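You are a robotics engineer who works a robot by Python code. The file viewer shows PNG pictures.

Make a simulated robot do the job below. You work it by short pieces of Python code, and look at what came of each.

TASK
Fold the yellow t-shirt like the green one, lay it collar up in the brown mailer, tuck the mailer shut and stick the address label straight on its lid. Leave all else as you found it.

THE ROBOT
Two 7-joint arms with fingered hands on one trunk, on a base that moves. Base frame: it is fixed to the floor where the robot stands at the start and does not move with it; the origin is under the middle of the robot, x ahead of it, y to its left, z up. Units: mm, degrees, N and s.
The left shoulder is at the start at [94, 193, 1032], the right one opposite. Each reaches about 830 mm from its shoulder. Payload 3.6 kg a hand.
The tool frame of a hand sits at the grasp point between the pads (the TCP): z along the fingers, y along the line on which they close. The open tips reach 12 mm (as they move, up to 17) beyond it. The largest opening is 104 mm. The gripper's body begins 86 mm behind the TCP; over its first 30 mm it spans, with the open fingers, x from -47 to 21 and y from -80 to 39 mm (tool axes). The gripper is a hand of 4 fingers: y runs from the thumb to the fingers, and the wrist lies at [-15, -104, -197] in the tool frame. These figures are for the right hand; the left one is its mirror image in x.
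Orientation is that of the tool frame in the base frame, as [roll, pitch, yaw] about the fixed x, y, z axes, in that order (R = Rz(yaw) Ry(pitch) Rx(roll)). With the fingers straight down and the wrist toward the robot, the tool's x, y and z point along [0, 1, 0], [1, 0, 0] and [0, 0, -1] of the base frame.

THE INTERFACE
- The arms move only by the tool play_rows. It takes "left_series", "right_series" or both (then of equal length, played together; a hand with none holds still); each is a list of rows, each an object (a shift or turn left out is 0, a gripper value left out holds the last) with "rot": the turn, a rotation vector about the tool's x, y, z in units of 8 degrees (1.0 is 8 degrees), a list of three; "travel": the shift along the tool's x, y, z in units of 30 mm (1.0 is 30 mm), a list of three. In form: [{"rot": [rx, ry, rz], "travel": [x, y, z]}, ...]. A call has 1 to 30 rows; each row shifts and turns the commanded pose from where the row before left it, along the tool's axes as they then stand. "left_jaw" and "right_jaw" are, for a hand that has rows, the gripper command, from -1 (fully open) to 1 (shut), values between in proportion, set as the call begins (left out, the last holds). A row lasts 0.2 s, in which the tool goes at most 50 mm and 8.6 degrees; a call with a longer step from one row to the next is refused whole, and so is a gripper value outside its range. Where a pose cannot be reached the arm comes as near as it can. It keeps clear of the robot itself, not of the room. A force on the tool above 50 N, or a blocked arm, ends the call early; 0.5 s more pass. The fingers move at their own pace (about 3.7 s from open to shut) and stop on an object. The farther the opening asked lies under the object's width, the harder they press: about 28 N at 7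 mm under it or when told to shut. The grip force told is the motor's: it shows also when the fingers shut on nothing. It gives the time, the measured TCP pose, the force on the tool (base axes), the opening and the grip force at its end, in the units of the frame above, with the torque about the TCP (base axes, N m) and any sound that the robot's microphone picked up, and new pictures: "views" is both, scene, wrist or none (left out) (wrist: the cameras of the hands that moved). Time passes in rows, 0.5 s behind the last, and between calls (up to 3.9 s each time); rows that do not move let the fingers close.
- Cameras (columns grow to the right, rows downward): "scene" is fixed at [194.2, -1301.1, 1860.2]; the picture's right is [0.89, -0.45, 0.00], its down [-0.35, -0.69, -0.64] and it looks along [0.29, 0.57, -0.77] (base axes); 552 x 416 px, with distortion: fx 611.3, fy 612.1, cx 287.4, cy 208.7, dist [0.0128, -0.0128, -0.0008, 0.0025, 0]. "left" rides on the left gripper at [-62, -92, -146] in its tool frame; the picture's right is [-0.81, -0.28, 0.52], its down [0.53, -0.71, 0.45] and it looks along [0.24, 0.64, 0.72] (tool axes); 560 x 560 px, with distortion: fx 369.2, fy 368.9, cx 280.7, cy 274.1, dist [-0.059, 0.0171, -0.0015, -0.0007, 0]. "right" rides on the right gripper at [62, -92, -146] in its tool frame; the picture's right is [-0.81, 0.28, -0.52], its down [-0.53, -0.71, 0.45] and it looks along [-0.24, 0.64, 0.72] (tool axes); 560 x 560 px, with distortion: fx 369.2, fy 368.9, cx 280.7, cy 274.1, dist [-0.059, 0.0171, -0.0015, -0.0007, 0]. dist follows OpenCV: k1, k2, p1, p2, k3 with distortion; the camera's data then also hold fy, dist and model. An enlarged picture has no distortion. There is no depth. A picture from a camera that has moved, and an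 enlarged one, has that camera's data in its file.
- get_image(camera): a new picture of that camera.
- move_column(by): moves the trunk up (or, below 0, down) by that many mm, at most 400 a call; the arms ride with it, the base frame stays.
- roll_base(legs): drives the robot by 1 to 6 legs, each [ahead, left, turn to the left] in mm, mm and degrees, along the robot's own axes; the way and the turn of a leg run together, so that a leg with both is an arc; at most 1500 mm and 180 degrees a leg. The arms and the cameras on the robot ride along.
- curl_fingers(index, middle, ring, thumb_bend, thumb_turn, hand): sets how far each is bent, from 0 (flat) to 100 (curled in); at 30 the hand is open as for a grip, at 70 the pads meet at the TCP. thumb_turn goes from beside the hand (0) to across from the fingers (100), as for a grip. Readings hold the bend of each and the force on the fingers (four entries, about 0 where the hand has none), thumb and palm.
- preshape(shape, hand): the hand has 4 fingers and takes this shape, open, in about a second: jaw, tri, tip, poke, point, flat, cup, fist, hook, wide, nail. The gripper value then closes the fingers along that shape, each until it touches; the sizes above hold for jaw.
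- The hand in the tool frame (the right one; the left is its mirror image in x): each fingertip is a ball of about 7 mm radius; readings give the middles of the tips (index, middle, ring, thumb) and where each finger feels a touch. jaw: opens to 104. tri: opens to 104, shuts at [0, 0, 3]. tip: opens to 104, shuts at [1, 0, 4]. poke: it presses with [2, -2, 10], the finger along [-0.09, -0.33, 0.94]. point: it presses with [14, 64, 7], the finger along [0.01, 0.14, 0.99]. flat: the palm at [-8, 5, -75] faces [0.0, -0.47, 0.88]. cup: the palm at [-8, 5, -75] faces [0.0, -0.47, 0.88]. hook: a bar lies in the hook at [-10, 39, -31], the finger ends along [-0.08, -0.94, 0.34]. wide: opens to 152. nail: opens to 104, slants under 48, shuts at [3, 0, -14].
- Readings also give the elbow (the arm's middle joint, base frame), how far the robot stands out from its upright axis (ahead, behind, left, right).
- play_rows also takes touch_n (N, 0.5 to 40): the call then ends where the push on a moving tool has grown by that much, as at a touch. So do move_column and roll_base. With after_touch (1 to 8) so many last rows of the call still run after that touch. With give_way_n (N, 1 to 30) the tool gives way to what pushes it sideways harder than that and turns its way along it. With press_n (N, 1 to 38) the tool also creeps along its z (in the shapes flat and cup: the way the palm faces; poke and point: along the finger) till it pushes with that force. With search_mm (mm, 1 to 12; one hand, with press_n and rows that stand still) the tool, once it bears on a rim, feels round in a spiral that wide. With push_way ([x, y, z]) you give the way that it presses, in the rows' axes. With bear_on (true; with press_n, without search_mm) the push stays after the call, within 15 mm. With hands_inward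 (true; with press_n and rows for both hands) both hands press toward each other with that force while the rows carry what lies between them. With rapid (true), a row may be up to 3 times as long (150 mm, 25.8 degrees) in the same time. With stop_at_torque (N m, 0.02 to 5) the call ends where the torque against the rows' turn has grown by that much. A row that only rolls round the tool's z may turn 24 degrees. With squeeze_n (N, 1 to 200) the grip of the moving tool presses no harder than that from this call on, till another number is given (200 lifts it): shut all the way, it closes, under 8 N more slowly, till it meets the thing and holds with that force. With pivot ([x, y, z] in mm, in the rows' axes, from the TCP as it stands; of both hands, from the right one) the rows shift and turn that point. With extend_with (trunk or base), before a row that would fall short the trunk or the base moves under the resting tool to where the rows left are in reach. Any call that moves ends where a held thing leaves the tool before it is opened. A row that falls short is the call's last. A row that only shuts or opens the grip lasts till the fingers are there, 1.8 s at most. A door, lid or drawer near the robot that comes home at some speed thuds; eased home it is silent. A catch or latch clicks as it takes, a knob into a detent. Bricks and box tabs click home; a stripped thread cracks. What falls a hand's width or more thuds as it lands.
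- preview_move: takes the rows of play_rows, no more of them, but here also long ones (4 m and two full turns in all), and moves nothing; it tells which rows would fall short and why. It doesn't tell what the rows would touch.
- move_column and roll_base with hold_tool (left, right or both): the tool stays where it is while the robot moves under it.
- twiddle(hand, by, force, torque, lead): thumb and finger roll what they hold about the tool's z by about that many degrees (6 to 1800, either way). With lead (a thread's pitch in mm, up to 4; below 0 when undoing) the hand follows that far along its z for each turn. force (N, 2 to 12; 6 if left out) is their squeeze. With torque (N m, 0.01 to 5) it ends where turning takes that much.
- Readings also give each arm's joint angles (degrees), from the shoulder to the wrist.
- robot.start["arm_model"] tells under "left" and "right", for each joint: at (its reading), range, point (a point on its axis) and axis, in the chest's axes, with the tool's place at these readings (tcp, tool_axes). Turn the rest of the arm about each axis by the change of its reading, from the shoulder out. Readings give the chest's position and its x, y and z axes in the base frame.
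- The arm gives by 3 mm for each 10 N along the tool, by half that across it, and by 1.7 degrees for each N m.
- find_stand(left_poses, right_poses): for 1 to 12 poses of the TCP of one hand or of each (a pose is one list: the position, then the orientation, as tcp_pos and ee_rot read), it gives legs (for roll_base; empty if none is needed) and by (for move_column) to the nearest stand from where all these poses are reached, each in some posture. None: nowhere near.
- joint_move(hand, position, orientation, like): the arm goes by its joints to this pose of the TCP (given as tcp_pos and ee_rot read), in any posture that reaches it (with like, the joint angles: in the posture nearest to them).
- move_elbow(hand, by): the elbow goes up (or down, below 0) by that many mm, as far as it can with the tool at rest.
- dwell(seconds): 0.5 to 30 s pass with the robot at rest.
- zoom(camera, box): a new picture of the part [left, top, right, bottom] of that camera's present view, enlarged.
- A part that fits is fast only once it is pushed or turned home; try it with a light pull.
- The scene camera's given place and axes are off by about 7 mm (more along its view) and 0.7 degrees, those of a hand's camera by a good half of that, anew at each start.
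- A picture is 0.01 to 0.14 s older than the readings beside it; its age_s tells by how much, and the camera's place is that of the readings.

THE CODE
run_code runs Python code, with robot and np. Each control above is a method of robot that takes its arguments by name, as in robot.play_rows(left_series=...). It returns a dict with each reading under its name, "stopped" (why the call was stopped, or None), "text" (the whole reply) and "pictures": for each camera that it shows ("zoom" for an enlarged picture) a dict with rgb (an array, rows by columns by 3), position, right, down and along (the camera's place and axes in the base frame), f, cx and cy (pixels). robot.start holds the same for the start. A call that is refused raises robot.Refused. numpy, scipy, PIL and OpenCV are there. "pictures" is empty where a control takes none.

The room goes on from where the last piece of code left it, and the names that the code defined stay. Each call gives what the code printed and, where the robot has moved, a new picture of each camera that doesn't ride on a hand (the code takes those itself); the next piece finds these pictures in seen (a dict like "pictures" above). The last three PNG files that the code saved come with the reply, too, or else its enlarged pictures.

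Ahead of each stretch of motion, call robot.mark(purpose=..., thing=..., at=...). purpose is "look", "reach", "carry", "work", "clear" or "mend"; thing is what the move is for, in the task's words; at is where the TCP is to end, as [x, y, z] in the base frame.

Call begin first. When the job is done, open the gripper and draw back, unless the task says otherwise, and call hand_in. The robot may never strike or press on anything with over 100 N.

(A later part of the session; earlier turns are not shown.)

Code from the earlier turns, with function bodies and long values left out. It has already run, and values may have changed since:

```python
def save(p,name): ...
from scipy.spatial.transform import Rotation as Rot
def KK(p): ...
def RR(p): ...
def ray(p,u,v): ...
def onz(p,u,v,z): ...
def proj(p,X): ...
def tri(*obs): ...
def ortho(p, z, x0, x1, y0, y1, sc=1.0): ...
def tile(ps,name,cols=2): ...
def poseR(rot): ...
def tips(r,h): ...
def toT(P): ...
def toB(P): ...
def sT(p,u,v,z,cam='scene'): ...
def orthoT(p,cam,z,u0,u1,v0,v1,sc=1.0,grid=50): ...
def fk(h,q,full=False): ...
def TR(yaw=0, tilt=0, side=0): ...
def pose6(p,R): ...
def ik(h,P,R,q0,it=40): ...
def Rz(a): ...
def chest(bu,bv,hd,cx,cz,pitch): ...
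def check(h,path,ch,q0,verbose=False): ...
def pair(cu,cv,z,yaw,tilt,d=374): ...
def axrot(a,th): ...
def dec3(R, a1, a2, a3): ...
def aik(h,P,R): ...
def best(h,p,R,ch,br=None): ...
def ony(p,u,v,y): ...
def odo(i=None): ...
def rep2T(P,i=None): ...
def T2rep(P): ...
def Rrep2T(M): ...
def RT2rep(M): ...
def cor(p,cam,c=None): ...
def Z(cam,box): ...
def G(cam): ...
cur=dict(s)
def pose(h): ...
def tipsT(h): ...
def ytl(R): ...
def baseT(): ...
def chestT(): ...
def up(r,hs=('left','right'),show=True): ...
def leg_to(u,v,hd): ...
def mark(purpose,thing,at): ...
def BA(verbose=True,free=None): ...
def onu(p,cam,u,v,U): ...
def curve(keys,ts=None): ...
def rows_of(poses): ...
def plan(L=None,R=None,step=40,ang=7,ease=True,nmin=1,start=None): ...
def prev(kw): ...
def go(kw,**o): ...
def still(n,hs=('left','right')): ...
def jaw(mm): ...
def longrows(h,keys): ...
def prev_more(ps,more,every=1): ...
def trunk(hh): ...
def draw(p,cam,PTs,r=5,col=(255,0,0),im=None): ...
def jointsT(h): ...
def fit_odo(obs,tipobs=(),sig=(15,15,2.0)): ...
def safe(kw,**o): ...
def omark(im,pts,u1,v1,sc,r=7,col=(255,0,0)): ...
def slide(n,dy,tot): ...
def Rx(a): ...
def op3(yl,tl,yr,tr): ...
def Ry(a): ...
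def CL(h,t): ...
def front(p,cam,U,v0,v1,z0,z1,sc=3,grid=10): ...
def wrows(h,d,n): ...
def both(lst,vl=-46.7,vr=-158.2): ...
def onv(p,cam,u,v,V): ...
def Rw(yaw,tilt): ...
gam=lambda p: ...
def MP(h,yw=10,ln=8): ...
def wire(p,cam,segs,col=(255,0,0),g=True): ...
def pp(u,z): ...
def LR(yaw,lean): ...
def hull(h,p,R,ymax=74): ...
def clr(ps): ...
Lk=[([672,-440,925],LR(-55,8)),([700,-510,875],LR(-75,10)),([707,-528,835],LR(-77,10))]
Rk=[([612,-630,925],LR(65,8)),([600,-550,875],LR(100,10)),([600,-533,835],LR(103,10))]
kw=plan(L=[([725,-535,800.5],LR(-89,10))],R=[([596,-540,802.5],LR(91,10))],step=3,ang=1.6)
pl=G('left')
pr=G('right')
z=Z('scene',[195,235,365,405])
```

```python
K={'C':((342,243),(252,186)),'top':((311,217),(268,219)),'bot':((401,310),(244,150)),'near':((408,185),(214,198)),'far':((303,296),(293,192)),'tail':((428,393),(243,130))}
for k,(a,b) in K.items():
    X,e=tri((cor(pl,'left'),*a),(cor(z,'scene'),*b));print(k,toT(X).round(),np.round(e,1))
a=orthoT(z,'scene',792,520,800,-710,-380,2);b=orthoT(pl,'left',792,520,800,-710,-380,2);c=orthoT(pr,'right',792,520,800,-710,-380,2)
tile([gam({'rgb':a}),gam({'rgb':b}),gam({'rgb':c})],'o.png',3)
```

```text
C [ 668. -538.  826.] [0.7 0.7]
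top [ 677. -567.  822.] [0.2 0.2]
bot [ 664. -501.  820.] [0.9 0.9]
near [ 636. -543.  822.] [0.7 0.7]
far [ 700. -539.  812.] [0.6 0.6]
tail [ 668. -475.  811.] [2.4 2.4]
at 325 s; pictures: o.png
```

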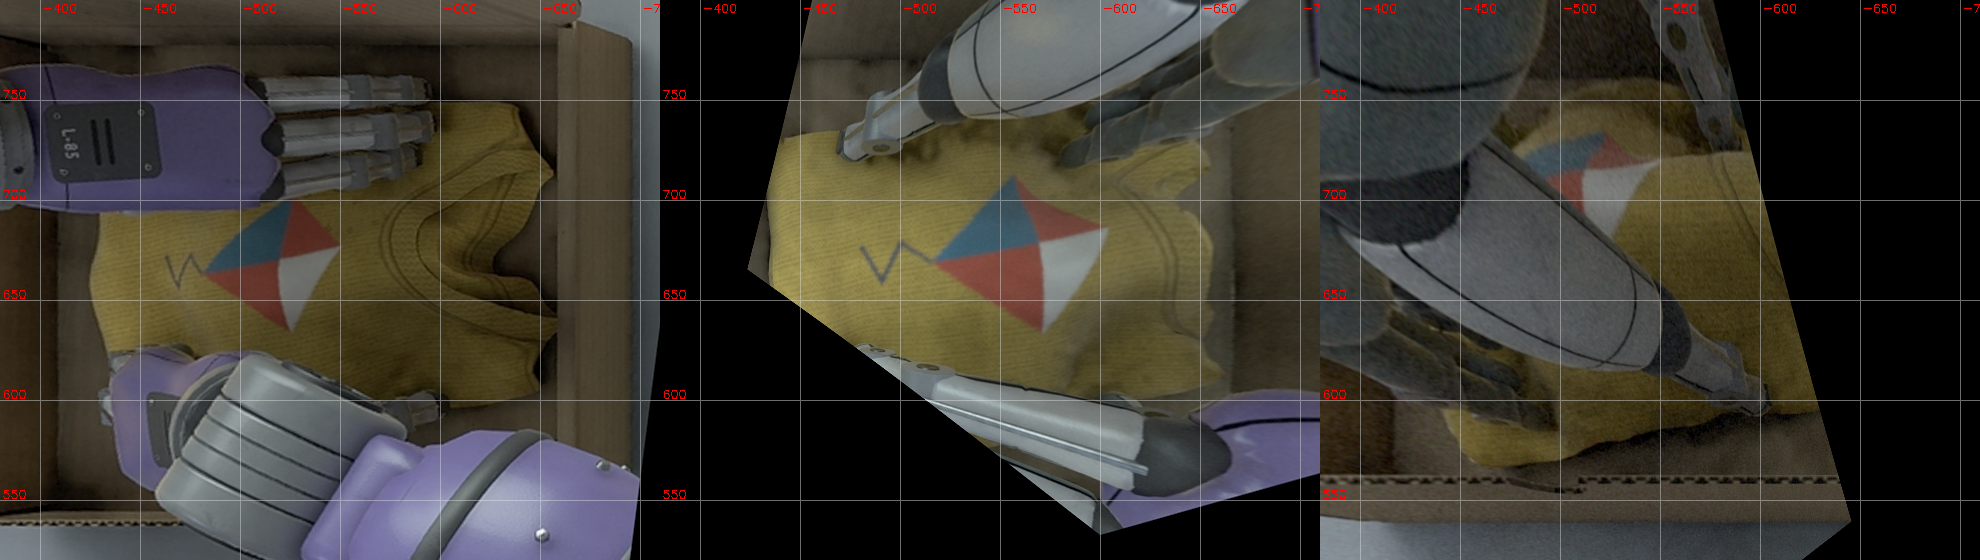

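```python
Rt=Ry(-10)@TR(91,9)
def thumb_at(P,R): return np.array(P,float)-R@[0,-60,2]
kw=plan(R=[(thumb_at([599,-600,818],Rt),Rt),(thumb_at([619,-603,820],Rt),Rt),(thumb_at([622,-603,799],Rt),Rt)],step=10,ang=5)
r=safe(kw,touch_n=4)
r=up(robot.play_rows(**still(5),press_n=4.5))
print(tipsT('left'),tipsT('right'))
p,R=pose('right')
kw=dict(left_series=still(8)['left_series'],right_series=wrows('right',[-25,0,0],8))
r=go(kw,press_n=4.5)
print(tipsT('left'),tipsT('right'))
pl=G('left'); pr=G('right')
tile([gam(pl),gam(pr)],'w.png',2)
z=Z('scene',[195,235,365,405]);tile([gam(z)],'z.png',1)
```

```text
t 328.4 stopped: None {}
  * ["right joints allow a turn about the tool's z of: [160.0, -160.0]"]
  right [ 618.6 -545.3  807.4] ytl [ 92.4   7.8 -10.1] F [ 0.8  0.1 -0.2] open 101.5 grip 0.1 ff [0.0, 0.0, 0.0, 0.0, 0.0, 0.1] q [ 71.  34. -57. 101.  77. -58. -48.] elb [ 411. -891.  967.]
t 330.1 stopped: None {}
  * ['left_mean force: [-0.43, 1.22, 3.98]', 'right_mean force: [0.05, 0.19, 2.05]', "left joints allow a turn about the tool's z of: [50.0, -90.0]", "right joints allow a turn about the tool's z of: [160.0, -160.0]"]
  left [ 725.1 -535.7  800.7] ytl [-88.8   0.8  10.2] F [-0.6  0.8  3.9] open 100.3 grip 0.1 ff [0.0, 0.0, 0.0, 0.0, 0.0, 0.0] q [ 97.  25. -84.  72.  96. -48. -56.] elb [ 489. -243. 1051.]
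  right [ 619.8 -545.   803.2] ytl [ 92.4   7.6 -10.2] F [-0.5  0.6  3.9] open 96.6 grip 0.0 ff [0.0, 0.0, 0.0, 0.1, 0.0, 0.0] q [ 71.  34. -57. 100.  76. -58. -48.] elb [ 412. -889.  966.]
[[ 722.  -586.7  795.2]
 [ 738.5 -594.7  799.8]
 [ 753.2 -594.5  807. ]
 [ 724.  -476.1  797.4]] [[ 611.7 -486.   806.9]
 [ 629.  -485.9  810.3]
 [ 644.1 -486.2  815.9]
 [ 622.3 -604.4  793.7]]
t 332.2 stopped: None {}
  * ["left joints allow a turn about the tool's z of: [50.0, -90.0]", "right joints allow a turn about the tool's z of: [160.0, -180.0]"]
  left [ 725.4 -536.   801. ] ytl [-88.8   0.9  10.2] F [-1.2  0.7  5.6] open 101.2 grip 0.0 ff [0.0, 0.0, 0.0, 0.1, 0.0, 0.1] q [ 97.  25. -84.  72.  97. -48. -57.] elb [ 489. -243. 1051.]
  right [ 597.2 -544.8  801.8] ytl [ 92.7   7.3 -10.7] F [ 3.  -1.1  7.2] open 93.7 grip 0.0 ff [0.0, 0.1, 0.0, 0.0, 0.1, 0.1] q [ 69.  36. -57. 106.  73. -57. -45.] elb [ 400. -899.  963.]
[[ 721.4 -586.2  795.7]
 [ 738.8 -595.   800.2]
 [ 753.5 -594.9  807.4]
 [ 724.3 -476.4  797.6]] [[ 588.8 -485.8  805.1]
 [ 606.1 -485.6  808.6]
 [ 621.2 -485.8  814.4]
 [ 601.2 -602.   793.7]]
at 334 s; pictures: scene, w.png, z.png
```

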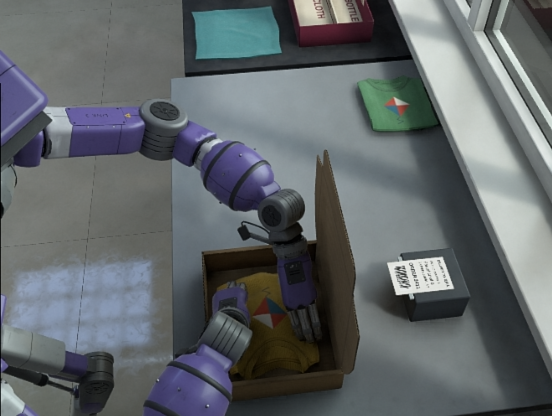

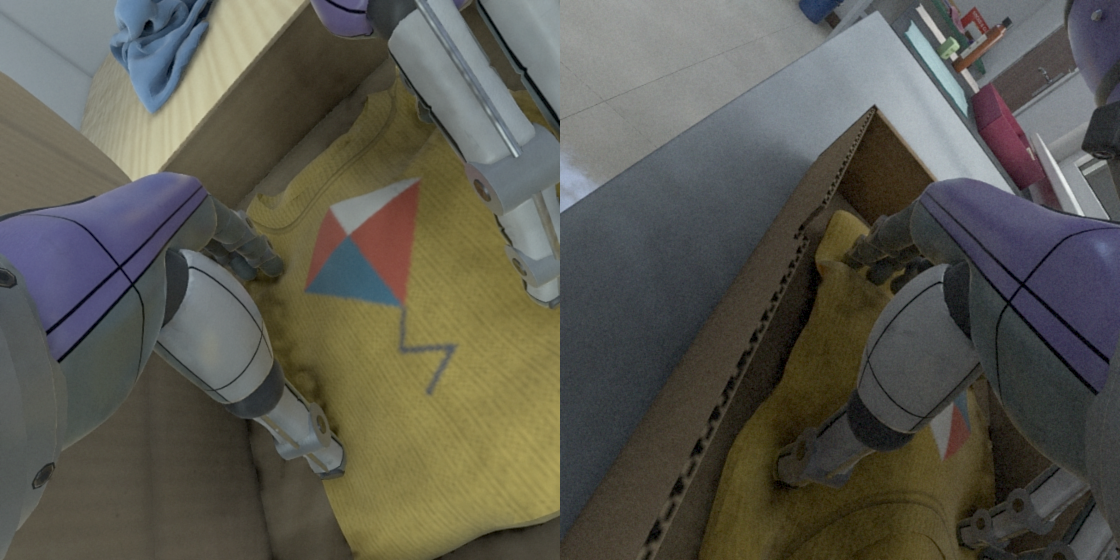

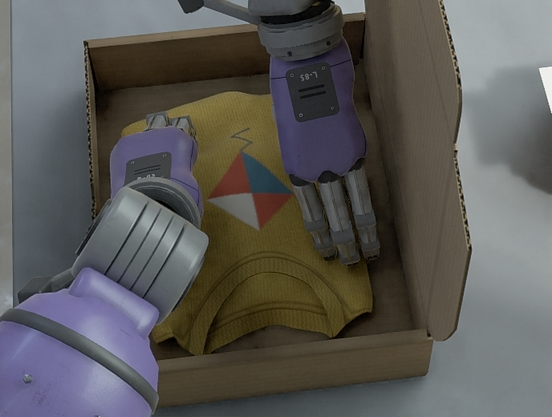

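```python
def SF(h,phi,al):
    s=1 if h=='left' else -1;f=np.radians(phi);a=np.radians(al)
    y=np.array([np.cos(f),s*np.sin(f),0]);z=np.cos(a)*np.array([np.sin(f),-s*np.cos(f),0])+np.sin(a)*np.array([0,0,-1.])
    return np.array([np.cross(y,z),y,z]).T
def SP(h,th,r=32,z=1010,U=780.5):
    s=1 if h=='left' else -1;c=-405 if h=='left' else -680;t=np.radians(th)
    return np.array([U-r*np.sin(t),c+s*r*np.cos(t),z])
ch=chestT()
for al in (0,20,40,60):
  for br in (-1,1):
    print(al,br,[(phi,round(float(best('left',SP('left',phi),SF('left',phi,al),ch,br)[0]))) for phi in (0,15,30,45,60,75,90,105,120)])
print(best('left',SP('left',15),SF('left',15,20),ch,-1),best('left',SP('left',90),SF('left',90,20),ch,-1))
print([ (j['range']) for j in robot.start['arm_model']['left']['joints']] if 'joints' in robot.start['arm_model']['left'] else robot.start['arm_model']['left'])
```

```text
0 -1 [(0, 53), (15, 52), (30, 38), (45, 28), (60, 25), (75, 28), (90, 24), (105, 18), (120, 9)]
0 1 [(0, 34), (15, 52), (30, 38), (45, 18), (60, 18), (75, 28), (90, 30), (105, 19), (120, 9)]
20 -1 [(0, 62), (15, 46), (30, 33), (45, 24), (60, 21), (75, 24), (90, 22), (105, 13), (120, 8)]
20 1 [(0, 24), (15, 46), (30, 24), (45, -4), (60, 0), (75, 22), (90, 22), (105, 13), (120, 8)]
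40 -1 [(0, 59), (15, 44), (30, 32), (45, 26), (60, 24), (75, 17), (90, 11), (105, 14), (120, 12)]
40 1 [(0, 28), (15, 44), (30, 26), (45, 13), (60, 18), (75, 25), (90, 19), (105, 16), (120, 12)]
60 -1 [(0, 56), (15, 44), (30, 37), (45, 34), (60, 28), (75, 16), (90, 6), (105, -2), (120, -4)]
60 1 [(0, 38), (15, 44), (30, 37), (45, 34), (60, 31), (75, 26), (90, 22), (105, 19), (120, 13)]
(np.float64(46.41920944282913), array([ 56.5,  24.8,   0.8,  97.6,  64.4, -59.9,  45.9]), array([ 370.4, -218.6,  920.4])) (np.float64(21.960499690179148), array([ 55.6,  -0.1, -31.2, 110.5, -53. , -93. , 124.3]), array([ 376.4, -365.4,  890. ]))
{'at': [151.16, 8.37, -82.14, 104.99, 79.87, -98.83, 95.1], 'range': [[-66.0, 170.0], [-23.0, 147.0], [-147.0, 147.0], [2.0, 144.0], [-164.0, 164.0], [-115.0, 115.0], [-172.0, 172.0]], 'point': [[20.0, 124.6, 0.0], [20.0, 192.6, 0.0], [64.7, 206.2, 81.1], [167.4, 209.4, 276.0], [164.6, 115.4, 298.3], [130.9, -77.4, 290.8], [183.6, -77.4, 275.0]], 'axis': [[0.0, -1.0, 0.0], [-0.876, 0.0, 0.4823], [-0.4772, -0.1455, -0.8667], [0.8774, -0.1354, -0.4604], [0.172, 0.9843, 0.0385], [-0.2867, 0.0874, -0.954], [-0.9577, 0.0001, 0.2878]], 'slides': [False, False, False, False, False, False, False], 'tcp': [331.8, -92.4, 193.6], 'tool_axes': [[-0.0003, 1.0, -0.0015], [0.8062, 0.0011, 0.5917], [0.5917, -0.001, -0.8062]]}
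at 334 s; pictures: none, as the robot has not moved
```

```python
def dbox(P,lo,hi): return np.linalg.norm(np.maximum(np.maximum(np.array(lo)-P,P-np.array(hi)),0),axis=1)
WALLS=[([542,-403,780],[782,-393,846]),([542,-691,780],[782,-681,846]),([542,-691,780],[546,-393,846])]
LIDB=[([777,-735,841],[783,-352,1070]),([777,-683,841],[783,-403,1135])]
def clr2(ps,obs):
    out={}
    for h in ps:
        d=[min((dbox(hull(h,*a)[0],lo,hi)-hull(h,*a)[1]).min() for lo,hi in obs) for a in ps[h]]
        out[h]=(round(min(d)),int(np.argmin(d)),len(d))
    return out
def pre(h,back,phi=10,al=20):
    R=SF(h,phi,al);return (SP(h,0)-R[:,2]*back,R)
def mix(A,B,t): return Rot.from_matrix(A).as_matrix()@Rot.from_rotvec(t*Rot.from_matrix(A.T@B).as_rotvec()).as_matrix()
RL0=pose('left')[1];RR0=pose('right')[1]
Lk=[([721,-532,850],RL0),([700,-470,930],mix(RL0,SF('left',10,20),.2)),([700,-335,1005],mix(RL0,SF('left',10,20),.7)),pre('left',75)]
Rk=[([598,-548,852],RR0),([625,-610,930],mix(RR0,SF('right',10,20),.2)),([685,-750,1005],mix(RR0,SF('right',10,20),.7)),pre('right',75)]
kw=plan(L=Lk,R=Rk,step=36,ang=8);print(len(kw['left_series']),clr(plan.last),clr2(plan.last,WALLS+LIDB))
prev(kw)
nxt={h:[(SP(h,0),SF(h,10,20))]+[(SP(h,t),SF(h,f,20)) for t,f in((30,32),(60,58),(90,72),(125,76))] for h in('left','right')}
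prev_more(plan.last,nxt)
```

```text
22 (838, 35) {'left': (-3, 13, 23), 'right': (15, 18, 23)}
preview 22 rows: every row is in reach
left fingertips at the last pose, as now bent (base frame): [[685.0, -554.0, 1039.0], [696.0, -549.0, 1024.0], [698.0, -539.0, 1009.0], [579.0, -534.0, 1034.0]]
right fingertips at the last pose, as now bent (base frame): [[542.0, -1018.0, 1031.0], [539.0, -1023.0, 1015.0], [535.0, -1030.0, 1001.0], [438.0, -967.0, 1028.0]]
preview 27 rows: every row is in reach
left fingertips at the last pose, as now bent (base frame): [[619.0, -612.0, 1013.0], [618.0, -599.0, 997.0], [611.0, -593.0, 983.0], [557.0, -700.0, 1007.0]]
right fingertips at the last pose, as now bent (base frame): [[513.0, -935.0, 1007.0], [507.0, -934.0, 991.0], [499.0, -934.0, 977.0], [517.0, -819.0, 1004.0]]
at 337 s; pictures: scene
```

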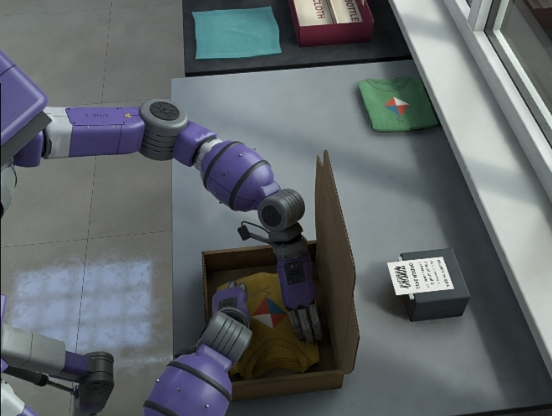

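```python
Lk=[([719,-532,850],RL0),([690,-470,930],mix(RL0,SF('left',10,20),.2)),([680,-330,1005],mix(RL0,SF('left',10,20),.7)),pre('left',75)]
Rk=[([598,-548,852],RR0),([615,-610,930],mix(RR0,SF('right',10,20),.2)),([680,-752,1005],mix(RR0,SF('right',10,20),.7)),pre('right',75)]
kw=plan(L=Lk,R=Rk,step=36,ang=8);c=clr2(plan.last,WALLS+LIDB);print(len(kw['left_series']),clr(plan.last),c)
assert min(c['left'][0],c['right'][0])>8
mark('reach','mailer side flaps',SP('left',0))
k1={k:v[:4] for k,v in kw.items()};k2={k:v[4:] for k,v in kw.items()}
go(k1)
r=safe(k2,left_jaw=jaw(44),right_jaw=jaw(44))
pl=G('left'); pr=G('right')
tile([gam(pl),gam(pr)],'w.png',2)
z=Z('scene',[195,235,365,405]);tile([gam(z)],'z.png',1)
```

```text
22 (838, 36) {'left': (16, 13, 23), 'right': (17, 18, 23)}
t 338.5 stopped: None {}
  * ["left joints allow a turn about the tool's z of: [120.0, -200.0]", "right joints allow a turn about the tool's z of: [110.0, -170.0]"]
  left [ 707.7 -514.6  884.1] ytl [-84.7   3.7   7.3] F [-0.   0.4 -0.1] open 103.8 grip 0.0 ff [0.0, 0.1, 0.1, 0.1, 0.1, 0.1] q [103.  34. -81.  85.  99. -52. -45.] elb [ 479. -199. 1088.]
  right [ 601.4 -565.7  884.1] ytl [88.2 10.8 -7.1] F [ 0.2  0.2 -0.9] open 96.6 grip 0.1 ff [0.0, 0.0, 0.0, 0.0, 0.0, 0.0] q [ 73.  41. -50. 112.  82. -63. -37.] elb [ 407. -921.  992.]
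t 342.9 stopped: None {}
  * ["left joints allow a turn about the tool's z of: [80.0, -120.0]", "right joints allow a turn about the tool's z of: [120.0, -80.0]"]
  left [ 769.5 -304.9 1035.3] ytl [  9.7  -0.  -69.4] F [ 0.3  2.4 -2.5] open 44.4 grip 0.2 ff [0.1, 0.0, 0.1, 0.0, 0.0, 0.0] q [ 96.  67. -71.  87. 140. -27.  15.] elb [ 353.  -74. 1109.]
  right [ 768.8 -784.2 1026.8] ytl [-10.   -0.7  70.4] F [ 0.5 -1.5 -1.4] open 44.1 grip 0.0 ff [0.1, 0.1, 0.1, 0.1, 0.1, 0.0] q [ 71.  60. -36.  87. 115. -37.  29.] elb [ 350. -999. 1048.]
at 343 s; pictures: scene, w.png, z.png
```

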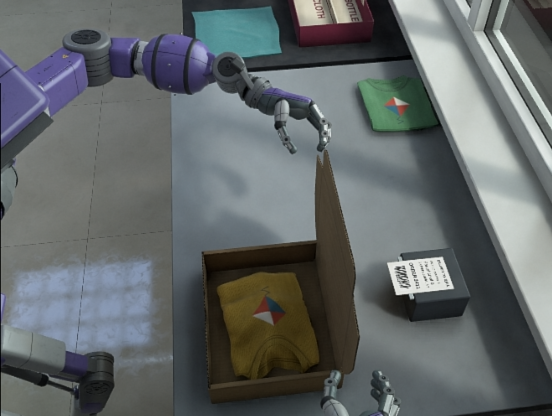

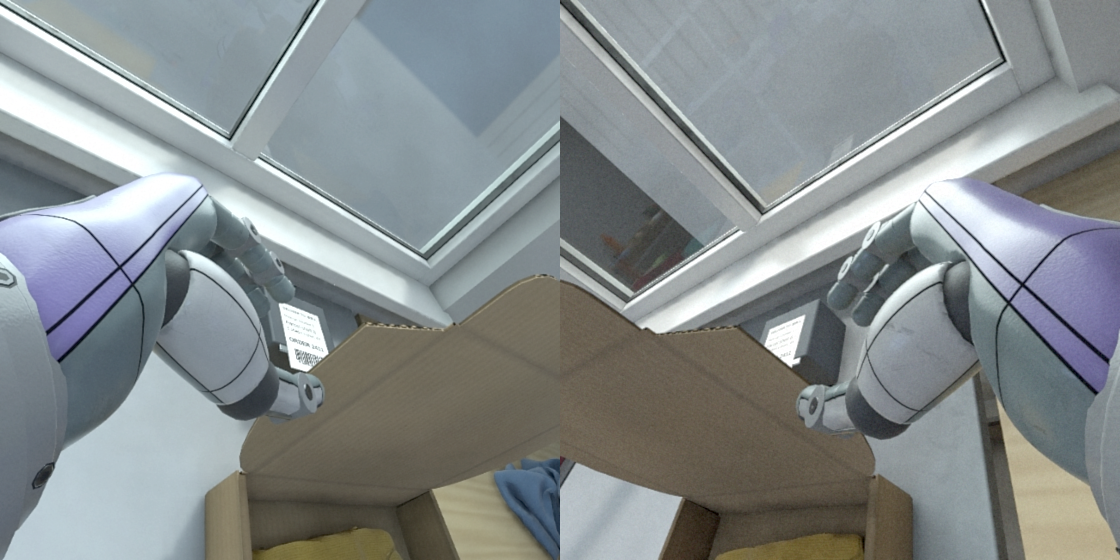

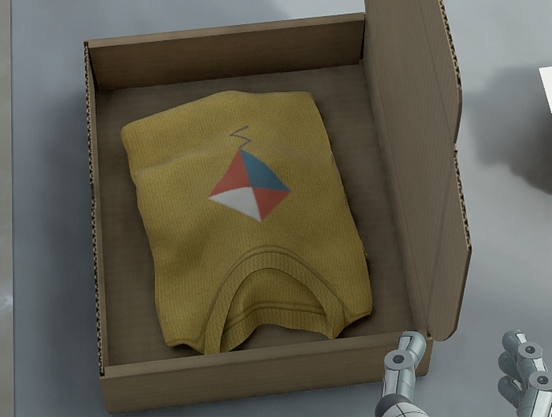

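```python
a=orthoT(z,'scene',795,520,800,-710,-380,2)
zg=Z('scene',[340,55,460,150]);b=orthoT(zg,'scene',790,940,1220,-80,250,2)
tile([gam({'rgb':a}),b],'o.png',2)
fa=front(pl,'left',779,-760,-330,820,1150,2);fb=front(pr,'right',779,-760,-330,820,1150,2)
tile([gam({'rgb':fa}),gam({'rgb':fb})],'f.png',2)
zs=Z('scene',[280,140,400,390]);tile([gam(zs)],'z.png',1)
```

```text
at 343 s; pictures: o.png, f.png, z.png
```

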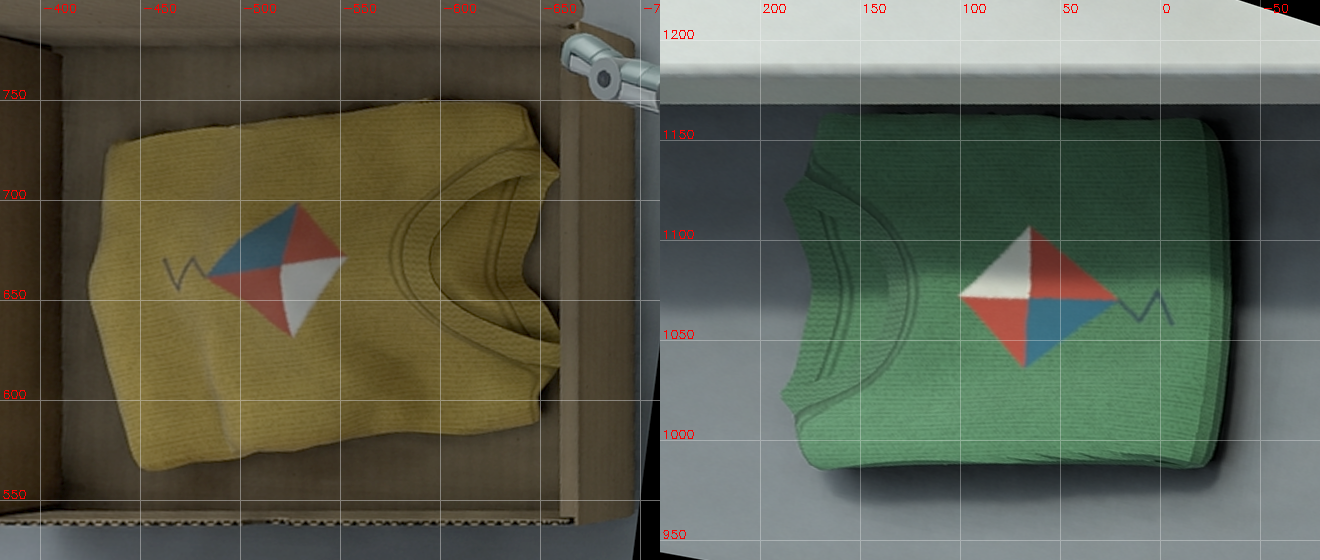

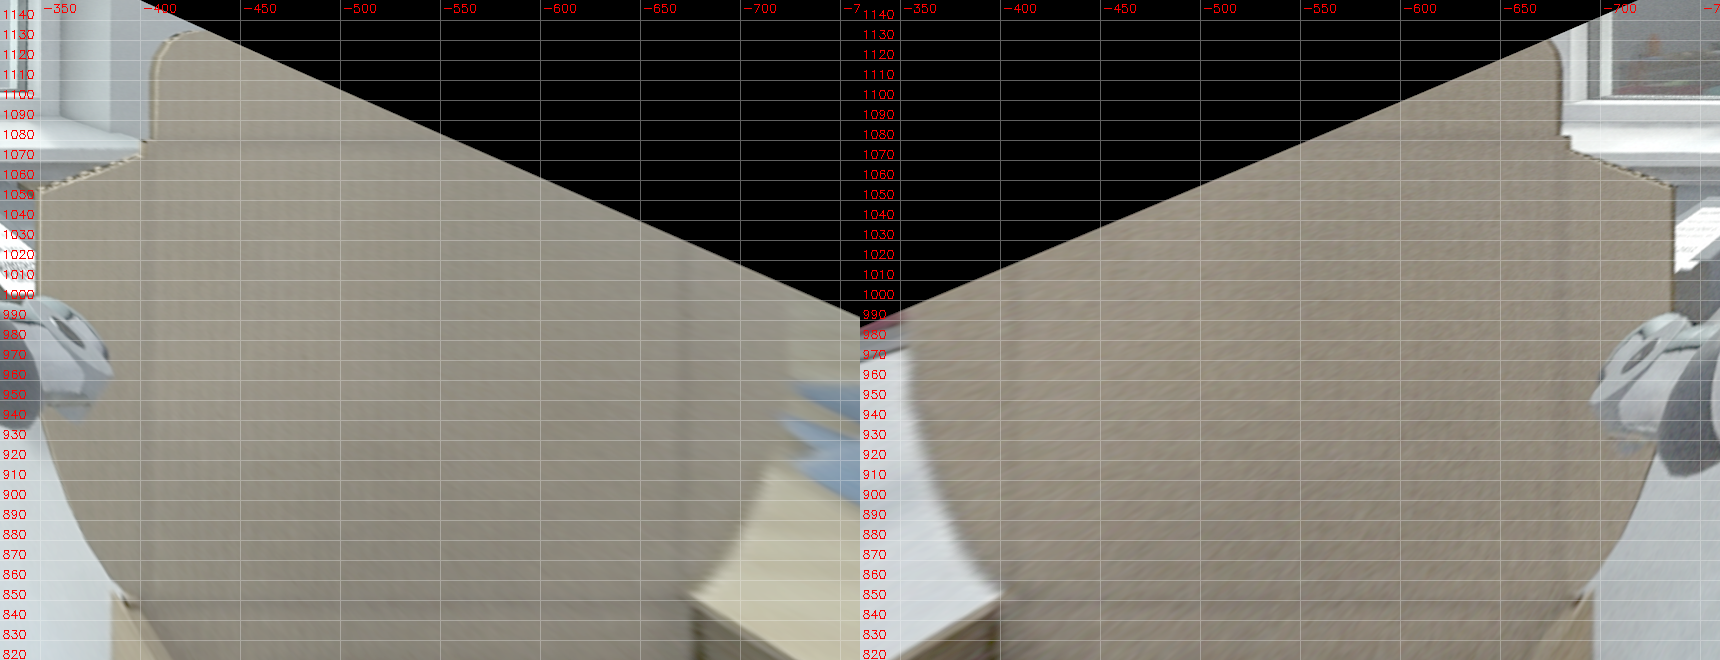

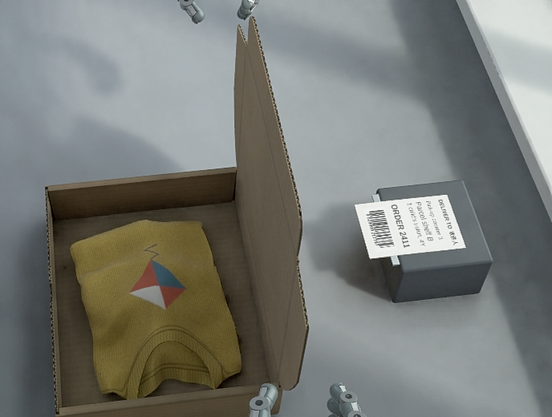

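```python
kw=plan(L=[(SP('left',0,33),SF('left',8,20))],R=[(SP('right',0,33),SF('right',8,20))],step=18,ang=7)
r=safe(kw,left_jaw=jaw(30),right_jaw=jaw(30))
print(tipsT('left'),tipsT('right'))
r=up(robot.play_rows(**still(8),left_jaw=1,right_jaw=1,squeeze_n=9))
print(tipsT('left'),tipsT('right'))
pl=G('left'); pr=G('right')
tile([gam(pl),gam(pr)],'w.png',2)
```

```text
t 344.5 stopped: None {}
  * ["left joints allow a turn about the tool's z of: [80.0, -120.0]", "right joints allow a turn about the tool's z of: [120.0, -80.0]"]
  left [ 780.5 -373.1 1010.4] ytl [  8.5  -0.  -69.8] F [ 0.6  2.4 -2.6] open 28.1 grip 0.1 ff [0.0, 0.1, 0.0, 0.1, 0.0, 0.1] q [ 97.  60. -76.  89. 133. -18.  21.] elb [ 382.  -93. 1097.]
  right [ 780.2 -712.3 1010.4] ytl [-8.3 -0.1 69.9] F [ 0.1 -0.8 -1.2] open 29.0 grip 0.1 ff [0.0, 0.1, 0.1, 0.0, 0.0, 0.0] q [ 75.  54. -43.  90. 104. -31.  38.] elb [ 376. -976. 1035.]
[[ 801.6 -375.8 1015.2]
 [ 802.3 -369.6  999. ]
 [ 802.2 -360.4  985.7]
 [ 757.4 -379.3 1008.7]] [[ 802.6 -709.8 1014.9]
 [ 801.7 -715.5  998.3]
 [ 801.3 -724.6  985.3]
 [ 758.1 -706.1 1008.9]]
t 347.0 stopped: None {}
  * ['left_mean force: [1.4, 1.89, -1.83]', 'left_touch: [[-4.9, 2.2, 2.9], [11.0, 3.3, 3.3], [27.8, 2.8, 0.1], [-0.6, -1.2, 3.9]]', 'right_mean force: [0.19, -0.8, -1.1]', 'right_touch: [[6.1, -0.7, 2.8], [-11.4, -0.8, 3.0], [-27.5, 0.3, 0.9], [-0.3, -4.3, 3.5]]', "left joints allow a turn about the tool's z of: [80.0, -120.0]", "right joints allow a turn about the tool's z of: [120.0, -80.0]"]
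  left [ 780.7 -373.  1009.7] ytl [  8.4   0.1 -69.8] F [ 1.1  1.2 -0.8] open 0.0 grip 9.2 ff [4.1, 2.7, 2.2, 0.1, 8.5, 0.1] q [ 97.  60. -76.  89. 133. -18.  21.] elb [ 382.  -93. 1096.]
  right [ 780.  -712.3 1010.2] ytl [-8.2 -0.  69.8] F [ 0.5  0.5 -1.1] open 0.0 grip 9.0 ff [2.9, 3.2, 2.5, 0.0, 8.6, 0.0] q [ 75.  54. -42.  90. 104. -31.  38.] elb [ 376. -976. 1035.]
[[ 787.9 -377.6 1013.3]
 [ 787.5 -372.6  999. ]
 [ 788.4 -363.6  983.4]
 [ 774.9 -377.  1008.4]] [[ 784.5 -708.  1013.9]
 [ 784.7 -713.4  997.9]
 [ 784.3 -721.   983.2]
 [ 771.3 -708.  1009.4]]
at 347 s; pictures: scene, w.png
```

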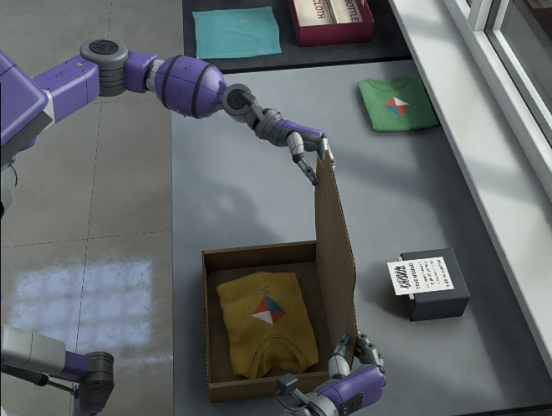

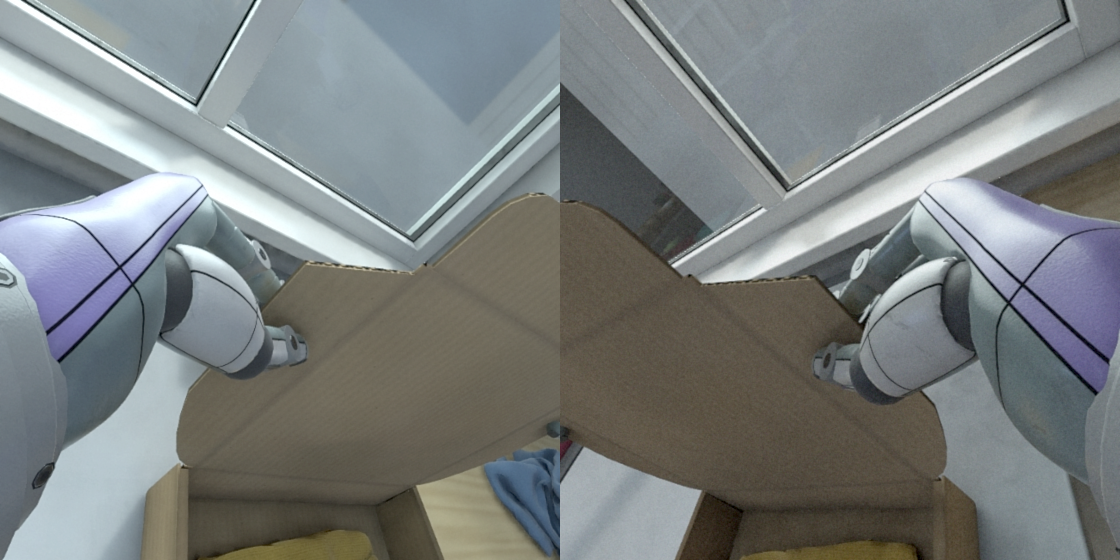

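```python
mark('work','mailer side flaps',SP('left',90))
def arc(h,tf): return [(SP(h,t,33),SF(h,f,20)) for t,f in tf]
tf=[(12,20),(25,31),(38,42),(50,52)]
kw=plan(L=arc('left',tf),R=arc('right',tf),step=10,ang=5)
r=safe(kw)
print(cur['left_torque'],cur['right_torque'])
pl=G('left'); pr=G('right')
tile([gam(pl),gam(pr)],'w.png',2)
```

```text
t 350.2 stopped: None {}
  * ['left_touch: [[-6.5, 2.3, 3.2], [10.7, 3.8, 2.5], [28.3, 7.3, -0.5], [-0.8, -1.4, 5.1]]', 'right_touch: [[4.4, 0.6, 2.2], [-11.4, 2.0, 3.1], [-28.4, 4.2, -1.3], [0.4, -2.9, 4.4]]', "left joints allow a turn about the tool's z of: [340.0, -100.0]", "right joints allow a turn about the tool's z of: [100.0, -340.0]"]
  left [ 755.3 -378.2 1010.5] ytl [ 52.    0.4 -70.3] F [ 0.5  8.6 -1.2] open 0.0 grip 9.0 ff [4.3, 4.2, 4.8, 0.0, 10.0, 0.0] q [ 53.  36. -26. 123.  -0. -64. 122.] elb [ 344. -175.  933.]
  right [ 755.  -705.2 1011.1] ytl [-52.    0.2  70.5] F [ 0.8 -6.9 -1.4] open 0.0 grip 9.3 ff [3.7, 4.2, 4.6, 0.0, 8.8, 0.0] q [ 55.  40. -30. 123.  -1. -65. 127.] elb [ 350. -925.  946.]
[-0.09, -0.41, -0.52] [-0.14, -0.32, 0.17]
at 350 s; pictures: scene, w.png
```

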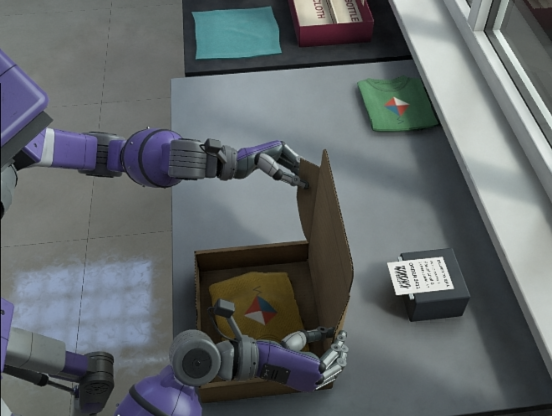

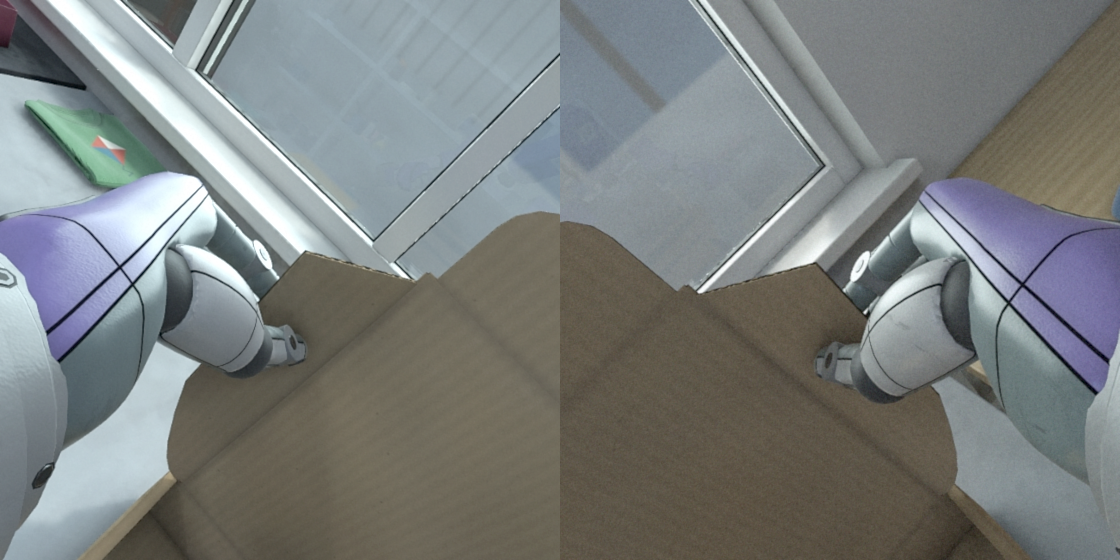

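```python
zs=Z('scene',[170,135,390,410]);tile([gam(zs)],'z.png',1)
z1=Z('scene',[280,135,380,260]);z2=Z('scene',[180,225,260,290]);z3=Z('scene',[180,350,260,415]);z4=Z('scene',[290,330,370,405])
tile([gam(z1),gam(z2),gam(z3),gam(z4)],'y.png',2)
```

```text
at 350 s; pictures: z.png, y.png
```

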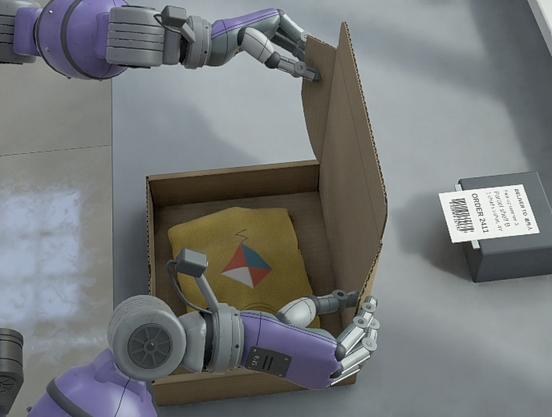

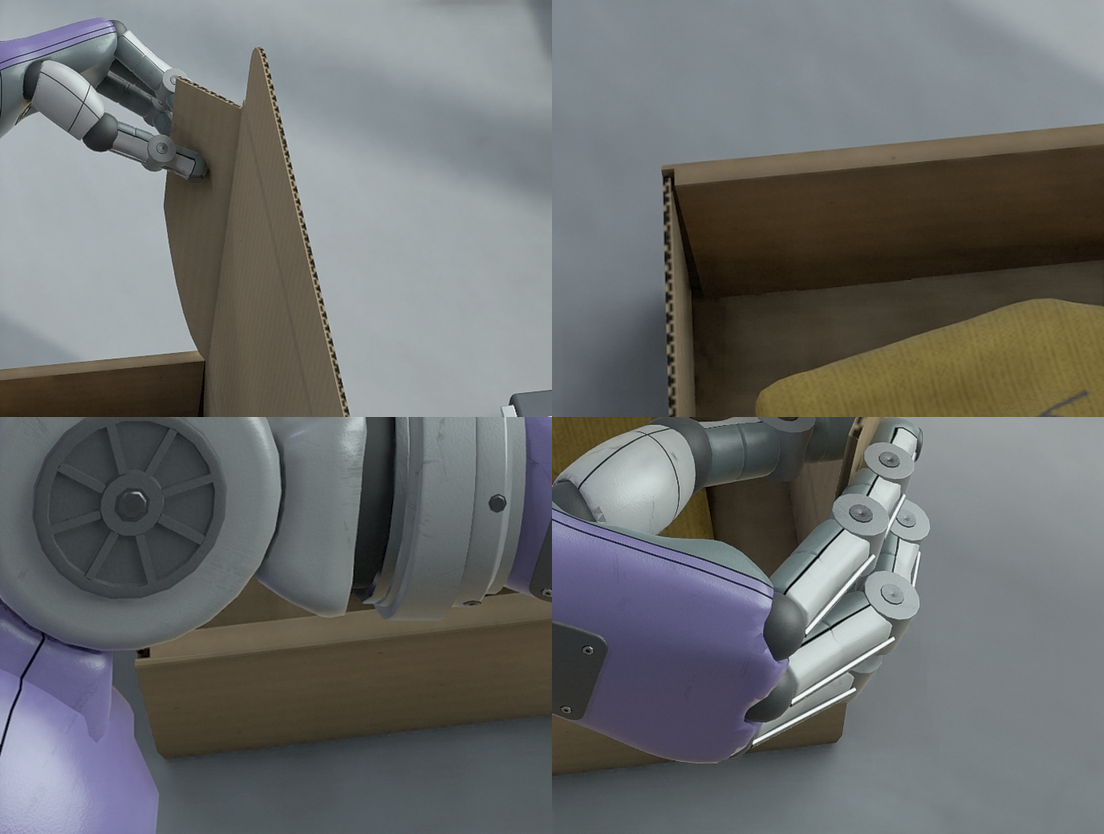

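```python
print('FLt',sT(z2,111,167,845),'FRt',sT(z3,136,245,845),'FRb',sT(z3,161,340,780),'BRb',sT(z4,286,323,780),'BLt',sT(z1,203,351,845))
for k,a,b in [('flapLtop',(304,251),(178,78)),('creaseLtop',(416,281),(241,107)),('flapLlow',(187,380),(164,205))]:
    X,e=tri((cor(pl,'left'),*a),(cor(z1,'scene'),*b));print(k,toT(X).round(),np.round(e,1))
print('R crease top',onv(pr,'right',139,293,-683),'R flap top',sT(pr,257,263,1052,'right'),sT(pr,139,293,1073,'right'))
print(tipsT('left'),tipsT('right'))
```

```text
FLt [ 526.9 -389.9  845. ] FRt [ 524.8 -687.2  845. ] FRb [ 524.6 -686.7  780. ] BRb [ 764.3 -688.5  780. ] BLt [ 763.1 -392.1  845. ]
flapLtop [ 749. -358. 1053.] [0.4 0.4]
creaseLtop [ 776. -403. 1072.] [0.2 0.2]
flapLlow [ 743. -358.  949.] [1. 1.]
R crease top [ 755.9 -683.  1078.7] R flap top [ 753.4 -725.6 1052. ] [ 776.7 -679.8 1073. ]
[[ 764.6 -374.9 1014.3]
 [ 760.9 -371.   998.4]
 [ 755.5 -363.9  983.3]
 [ 753.9 -385.1 1009.2]] [[ 762.7 -705.9 1015.1]
 [ 758.3 -710.1  998.4]
 [ 752.8 -718.9  984.6]
 [ 752.1 -698.1 1008.7]]
at 350 s; pictures: none, as the robot has not moved
```

```python
def SP2(h,th,uc,r=31,z=1010):
    s=1 if h=='left' else -1;c=-403 if h=='left' else -680;t=np.radians(th)
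    return np.array([uc-r*np.sin(t),c+s*r*np.cos(t),z])
def arc2(h,tf,r=31): return [(SP2(h,t,uc,r),SF(h,f,20)) for t,f,uc in tf]
tf=[(48,54,772),(62,61,770),(76,68,769),(90,73,768)]
kw=plan(L=arc2('left',tf),R=arc2('right',tf),step=7,ang=4);print(clr(plan.last))
r=safe(kw)
print(cur['left_torque'],cur['right_torque'])
pl=G('left'); pr=G('right')
tile([gam(pl),gam(pr)],'w.png',2)
zs=Z('scene',[170,135,390,410]);tile([gam(zs)],'z.png',1)
```

```text
(803, 89)
t 352.3 stopped: None {}
  * ['left_touch: [[-7.1, 5.7, 5.4], [11.0, 3.0, 5.3], -, [0.4, 0.1, 2.2]]', 'right_touch: [[6.8, 2.4, 4.8], [-10.1, 1.3, 5.3], -, [1.3, -2.6, 0.8]]', "left joints allow a turn about the tool's z of: [200.0, -70.0]", "right joints allow a turn about the tool's z of: [80.0, -200.0]"]
  left [ 736.  -402.6 1010.5] ytl [ 73.7  -0.3 -70.1] F [-0.3  9.3 -1. ] open 0.0 grip 8.9 ff [8.5, 4.4, 0.0, 0.0, 5.7, 0.0] q [ 56.  19. -36. 123. -30. -91. 127.] elb [ 372. -265.  900.]
  right [ 736.4 -680.3 1010.4] ytl [-73.5  -0.3  69.9] F [ 0.5 -7.6 -1.6] open 0.0 grip 9.1 ff [6.8, 5.9, 0.0, 0.0, 5.7, 0.0] q [ 59.  22. -39. 123. -28. -93. 131.] elb [ 384. -836.  912.]
[-0.05, -0.25, -0.27] [-0.14, -0.18, -0.08]
at 352 s; pictures: scene, w.png, z.png
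```

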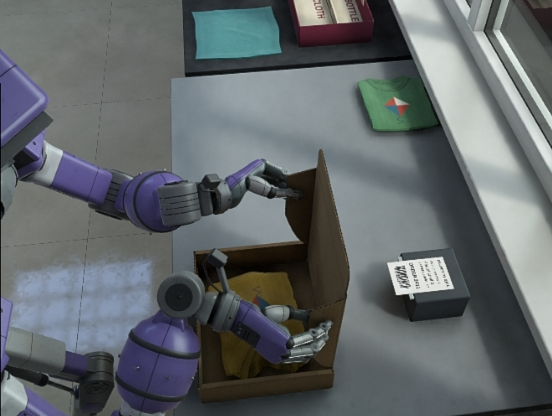

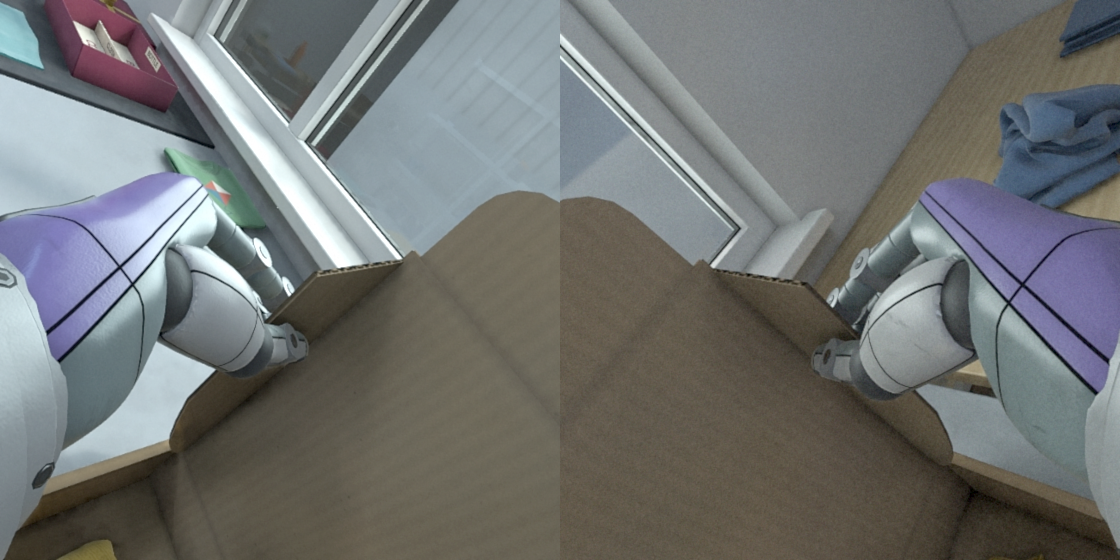

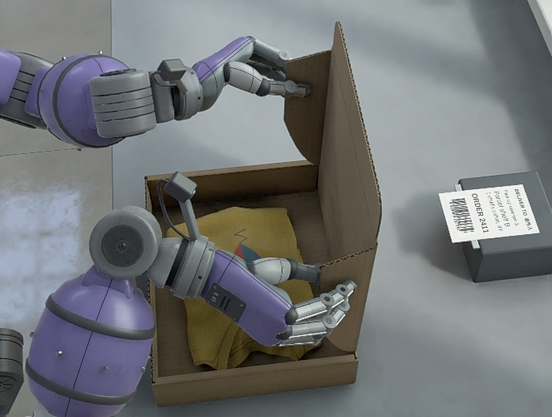

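```python
for h in('left','right'): r=up(robot.curl_fingers(hand=h,thumb_bend=35),[h])
print(tipsT('left'),tipsT('right'))
tf=[(103,75,768),(116,76,767),(128,76,766)]
kw=plan(L=arc2('left',tf),R=arc2('right',tf),step=5,ang=4);print(clr(plan.last))
r=safe(kw)
print(tipsT('left'),tipsT('right'))
pl=G('left'); pr=G('right')
tile([gam(pl),gam(pr)],'w.png',2)
zs=Z('scene',[170,135,390,410]);tile([gam(zs)],'z.png',1)
```

```text
t 353.6 stopped: None {}
  * ['left_mean force: [1.61, 7.31, -0.9]', 'left_touch: [[-6.6, 6.6, 6.3], [10.9, 5.0, 5.3], -, -]', 'right_mean force: [-1.06, -6.6, -1.5]', 'right_touch: [[6.7, 2.1, 5.3], [-9.6, 1.5, 5.1], -, [0.9, -2.1, 1.3]]']
  left [ 735.6 -403.9 1011.1] ytl [ 73.5  -0.4 -70.2] F [-0.6  6.6 -0.6] open 34.8 grip 2.1 ff [2.1, 2.7, 0.0, 0.0, 0.1, 0.0] q [ 56.  19. -36. 123. -30. -90. 127.] elb [ 372. -265.  900.]
t 354.9 stopped: None {}
  * ['left_mean force: [1.64, 6.07, -0.49]', 'left_touch: [[-8.5, 7.2, 7.2], [10.5, 6.2, 6.1], -, -]', 'right_mean force: [-0.99, -4.96, -1.22]', 'right_touch: [[6.5, 4.1, 7.0], [-9.3, 2.5, 5.8], -, -]']
  right [ 736.5 -679.  1010.9] ytl [-73.3  -0.4  69.9] F [ 0.5 -4.5 -1.1] open 38.3 grip 2.3 ff [1.7, 1.9, 0.1, 0.1, 0.1, 0.0] q [ 59.  22. -39. 123. -28. -93. 131.] elb [ 385. -836.  912.]
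[[ 747.2 -392.9 1016. ]
 [ 739.6 -393.5  998.6]
 [ 729.3 -392.2  986.5]
 [ 723.3 -452.4 1004.1]] [[ 746.9 -686.5 1015.4]
 [ 740.3 -686.5  999.3]
 [ 729.1 -690.5  985.9]
 [ 727.3 -637.2 1005.7]]
(769, 29)
t 356.2 stopped: None {}
  * ['left_touch: [[-8.4, 11.6, 8.5], [7.8, 10.2, 13.2], -, -]', 'right_touch: [[9.3, 12.0, 9.7], [-9.3, 8.2, 11.5], -, -]', "left joints allow a turn about the tool's z of: [360.0, -80.0]", "right joints allow a turn about the tool's z of: [80.0, -360.0]"]
  left [ 741.1 -420.7 1009.7] ytl [ 76.4  -0.2 -69.8] F [-0.9  7.8  0.6] open 51.3 grip 3.1 ff [3.0, 2.5, 0.0, 0.0, 0.0, 0.0] q [ 58.  14. -38. 119. -35. -93. 128.] elb [ 384. -291.  900.]
  right [ 741.1 -662.3 1010.5] ytl [-76.3   0.2  70.1] F [ 0.5 -6.3  0. ] open 53.1 grip 2.8 ff [4.0, 1.5, 0.1, 0.0, 0.1, 0.0] q [ 61.  18. -43. 120. -32. -96. 132.] elb [ 396. -814.  913.]
[[ 752.5 -408.3 1014.2]
 [ 744.4 -409.2  996.9]
 [ 733.8 -409.2  985. ]
 [ 731.  -469.6 1002.5]] [[ 753.4 -675.2 1015.2]
 [ 745.7 -672.7  998.1]
 [ 733.2 -673.7  985.6]
 [ 729.6 -611.6 1004.2]]
at 356 s; pictures: scene, w.png, z.png
```

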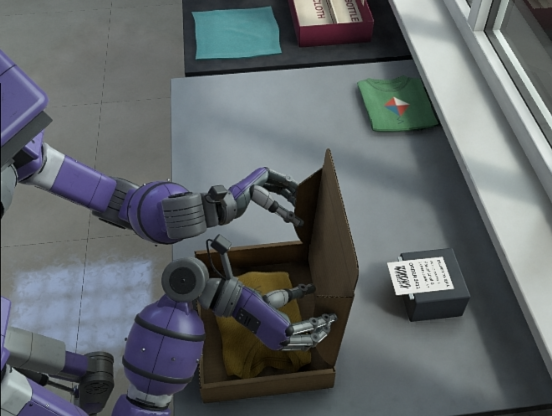

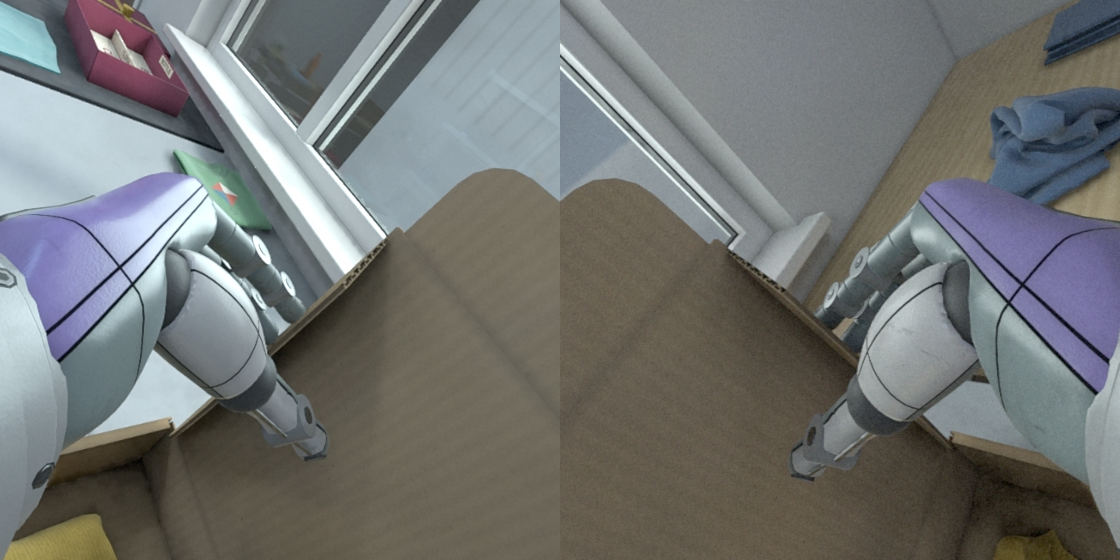

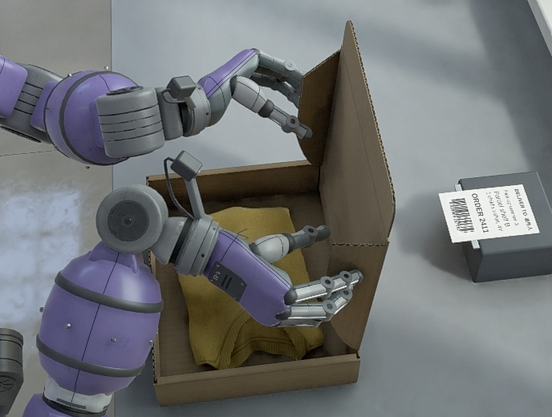

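```python
z1=Z('scene',[280,135,380,260]);z4=Z('scene',[280,270,390,395])
zl=Z('left',[290,200,430,340]);zr=Z('right',[130,200,270,340])
tile([gam(z1),gam(z4),gam(zl),gam(zr)],'y.png',2)
```

```text
at 356 s; pictures: y.png
```

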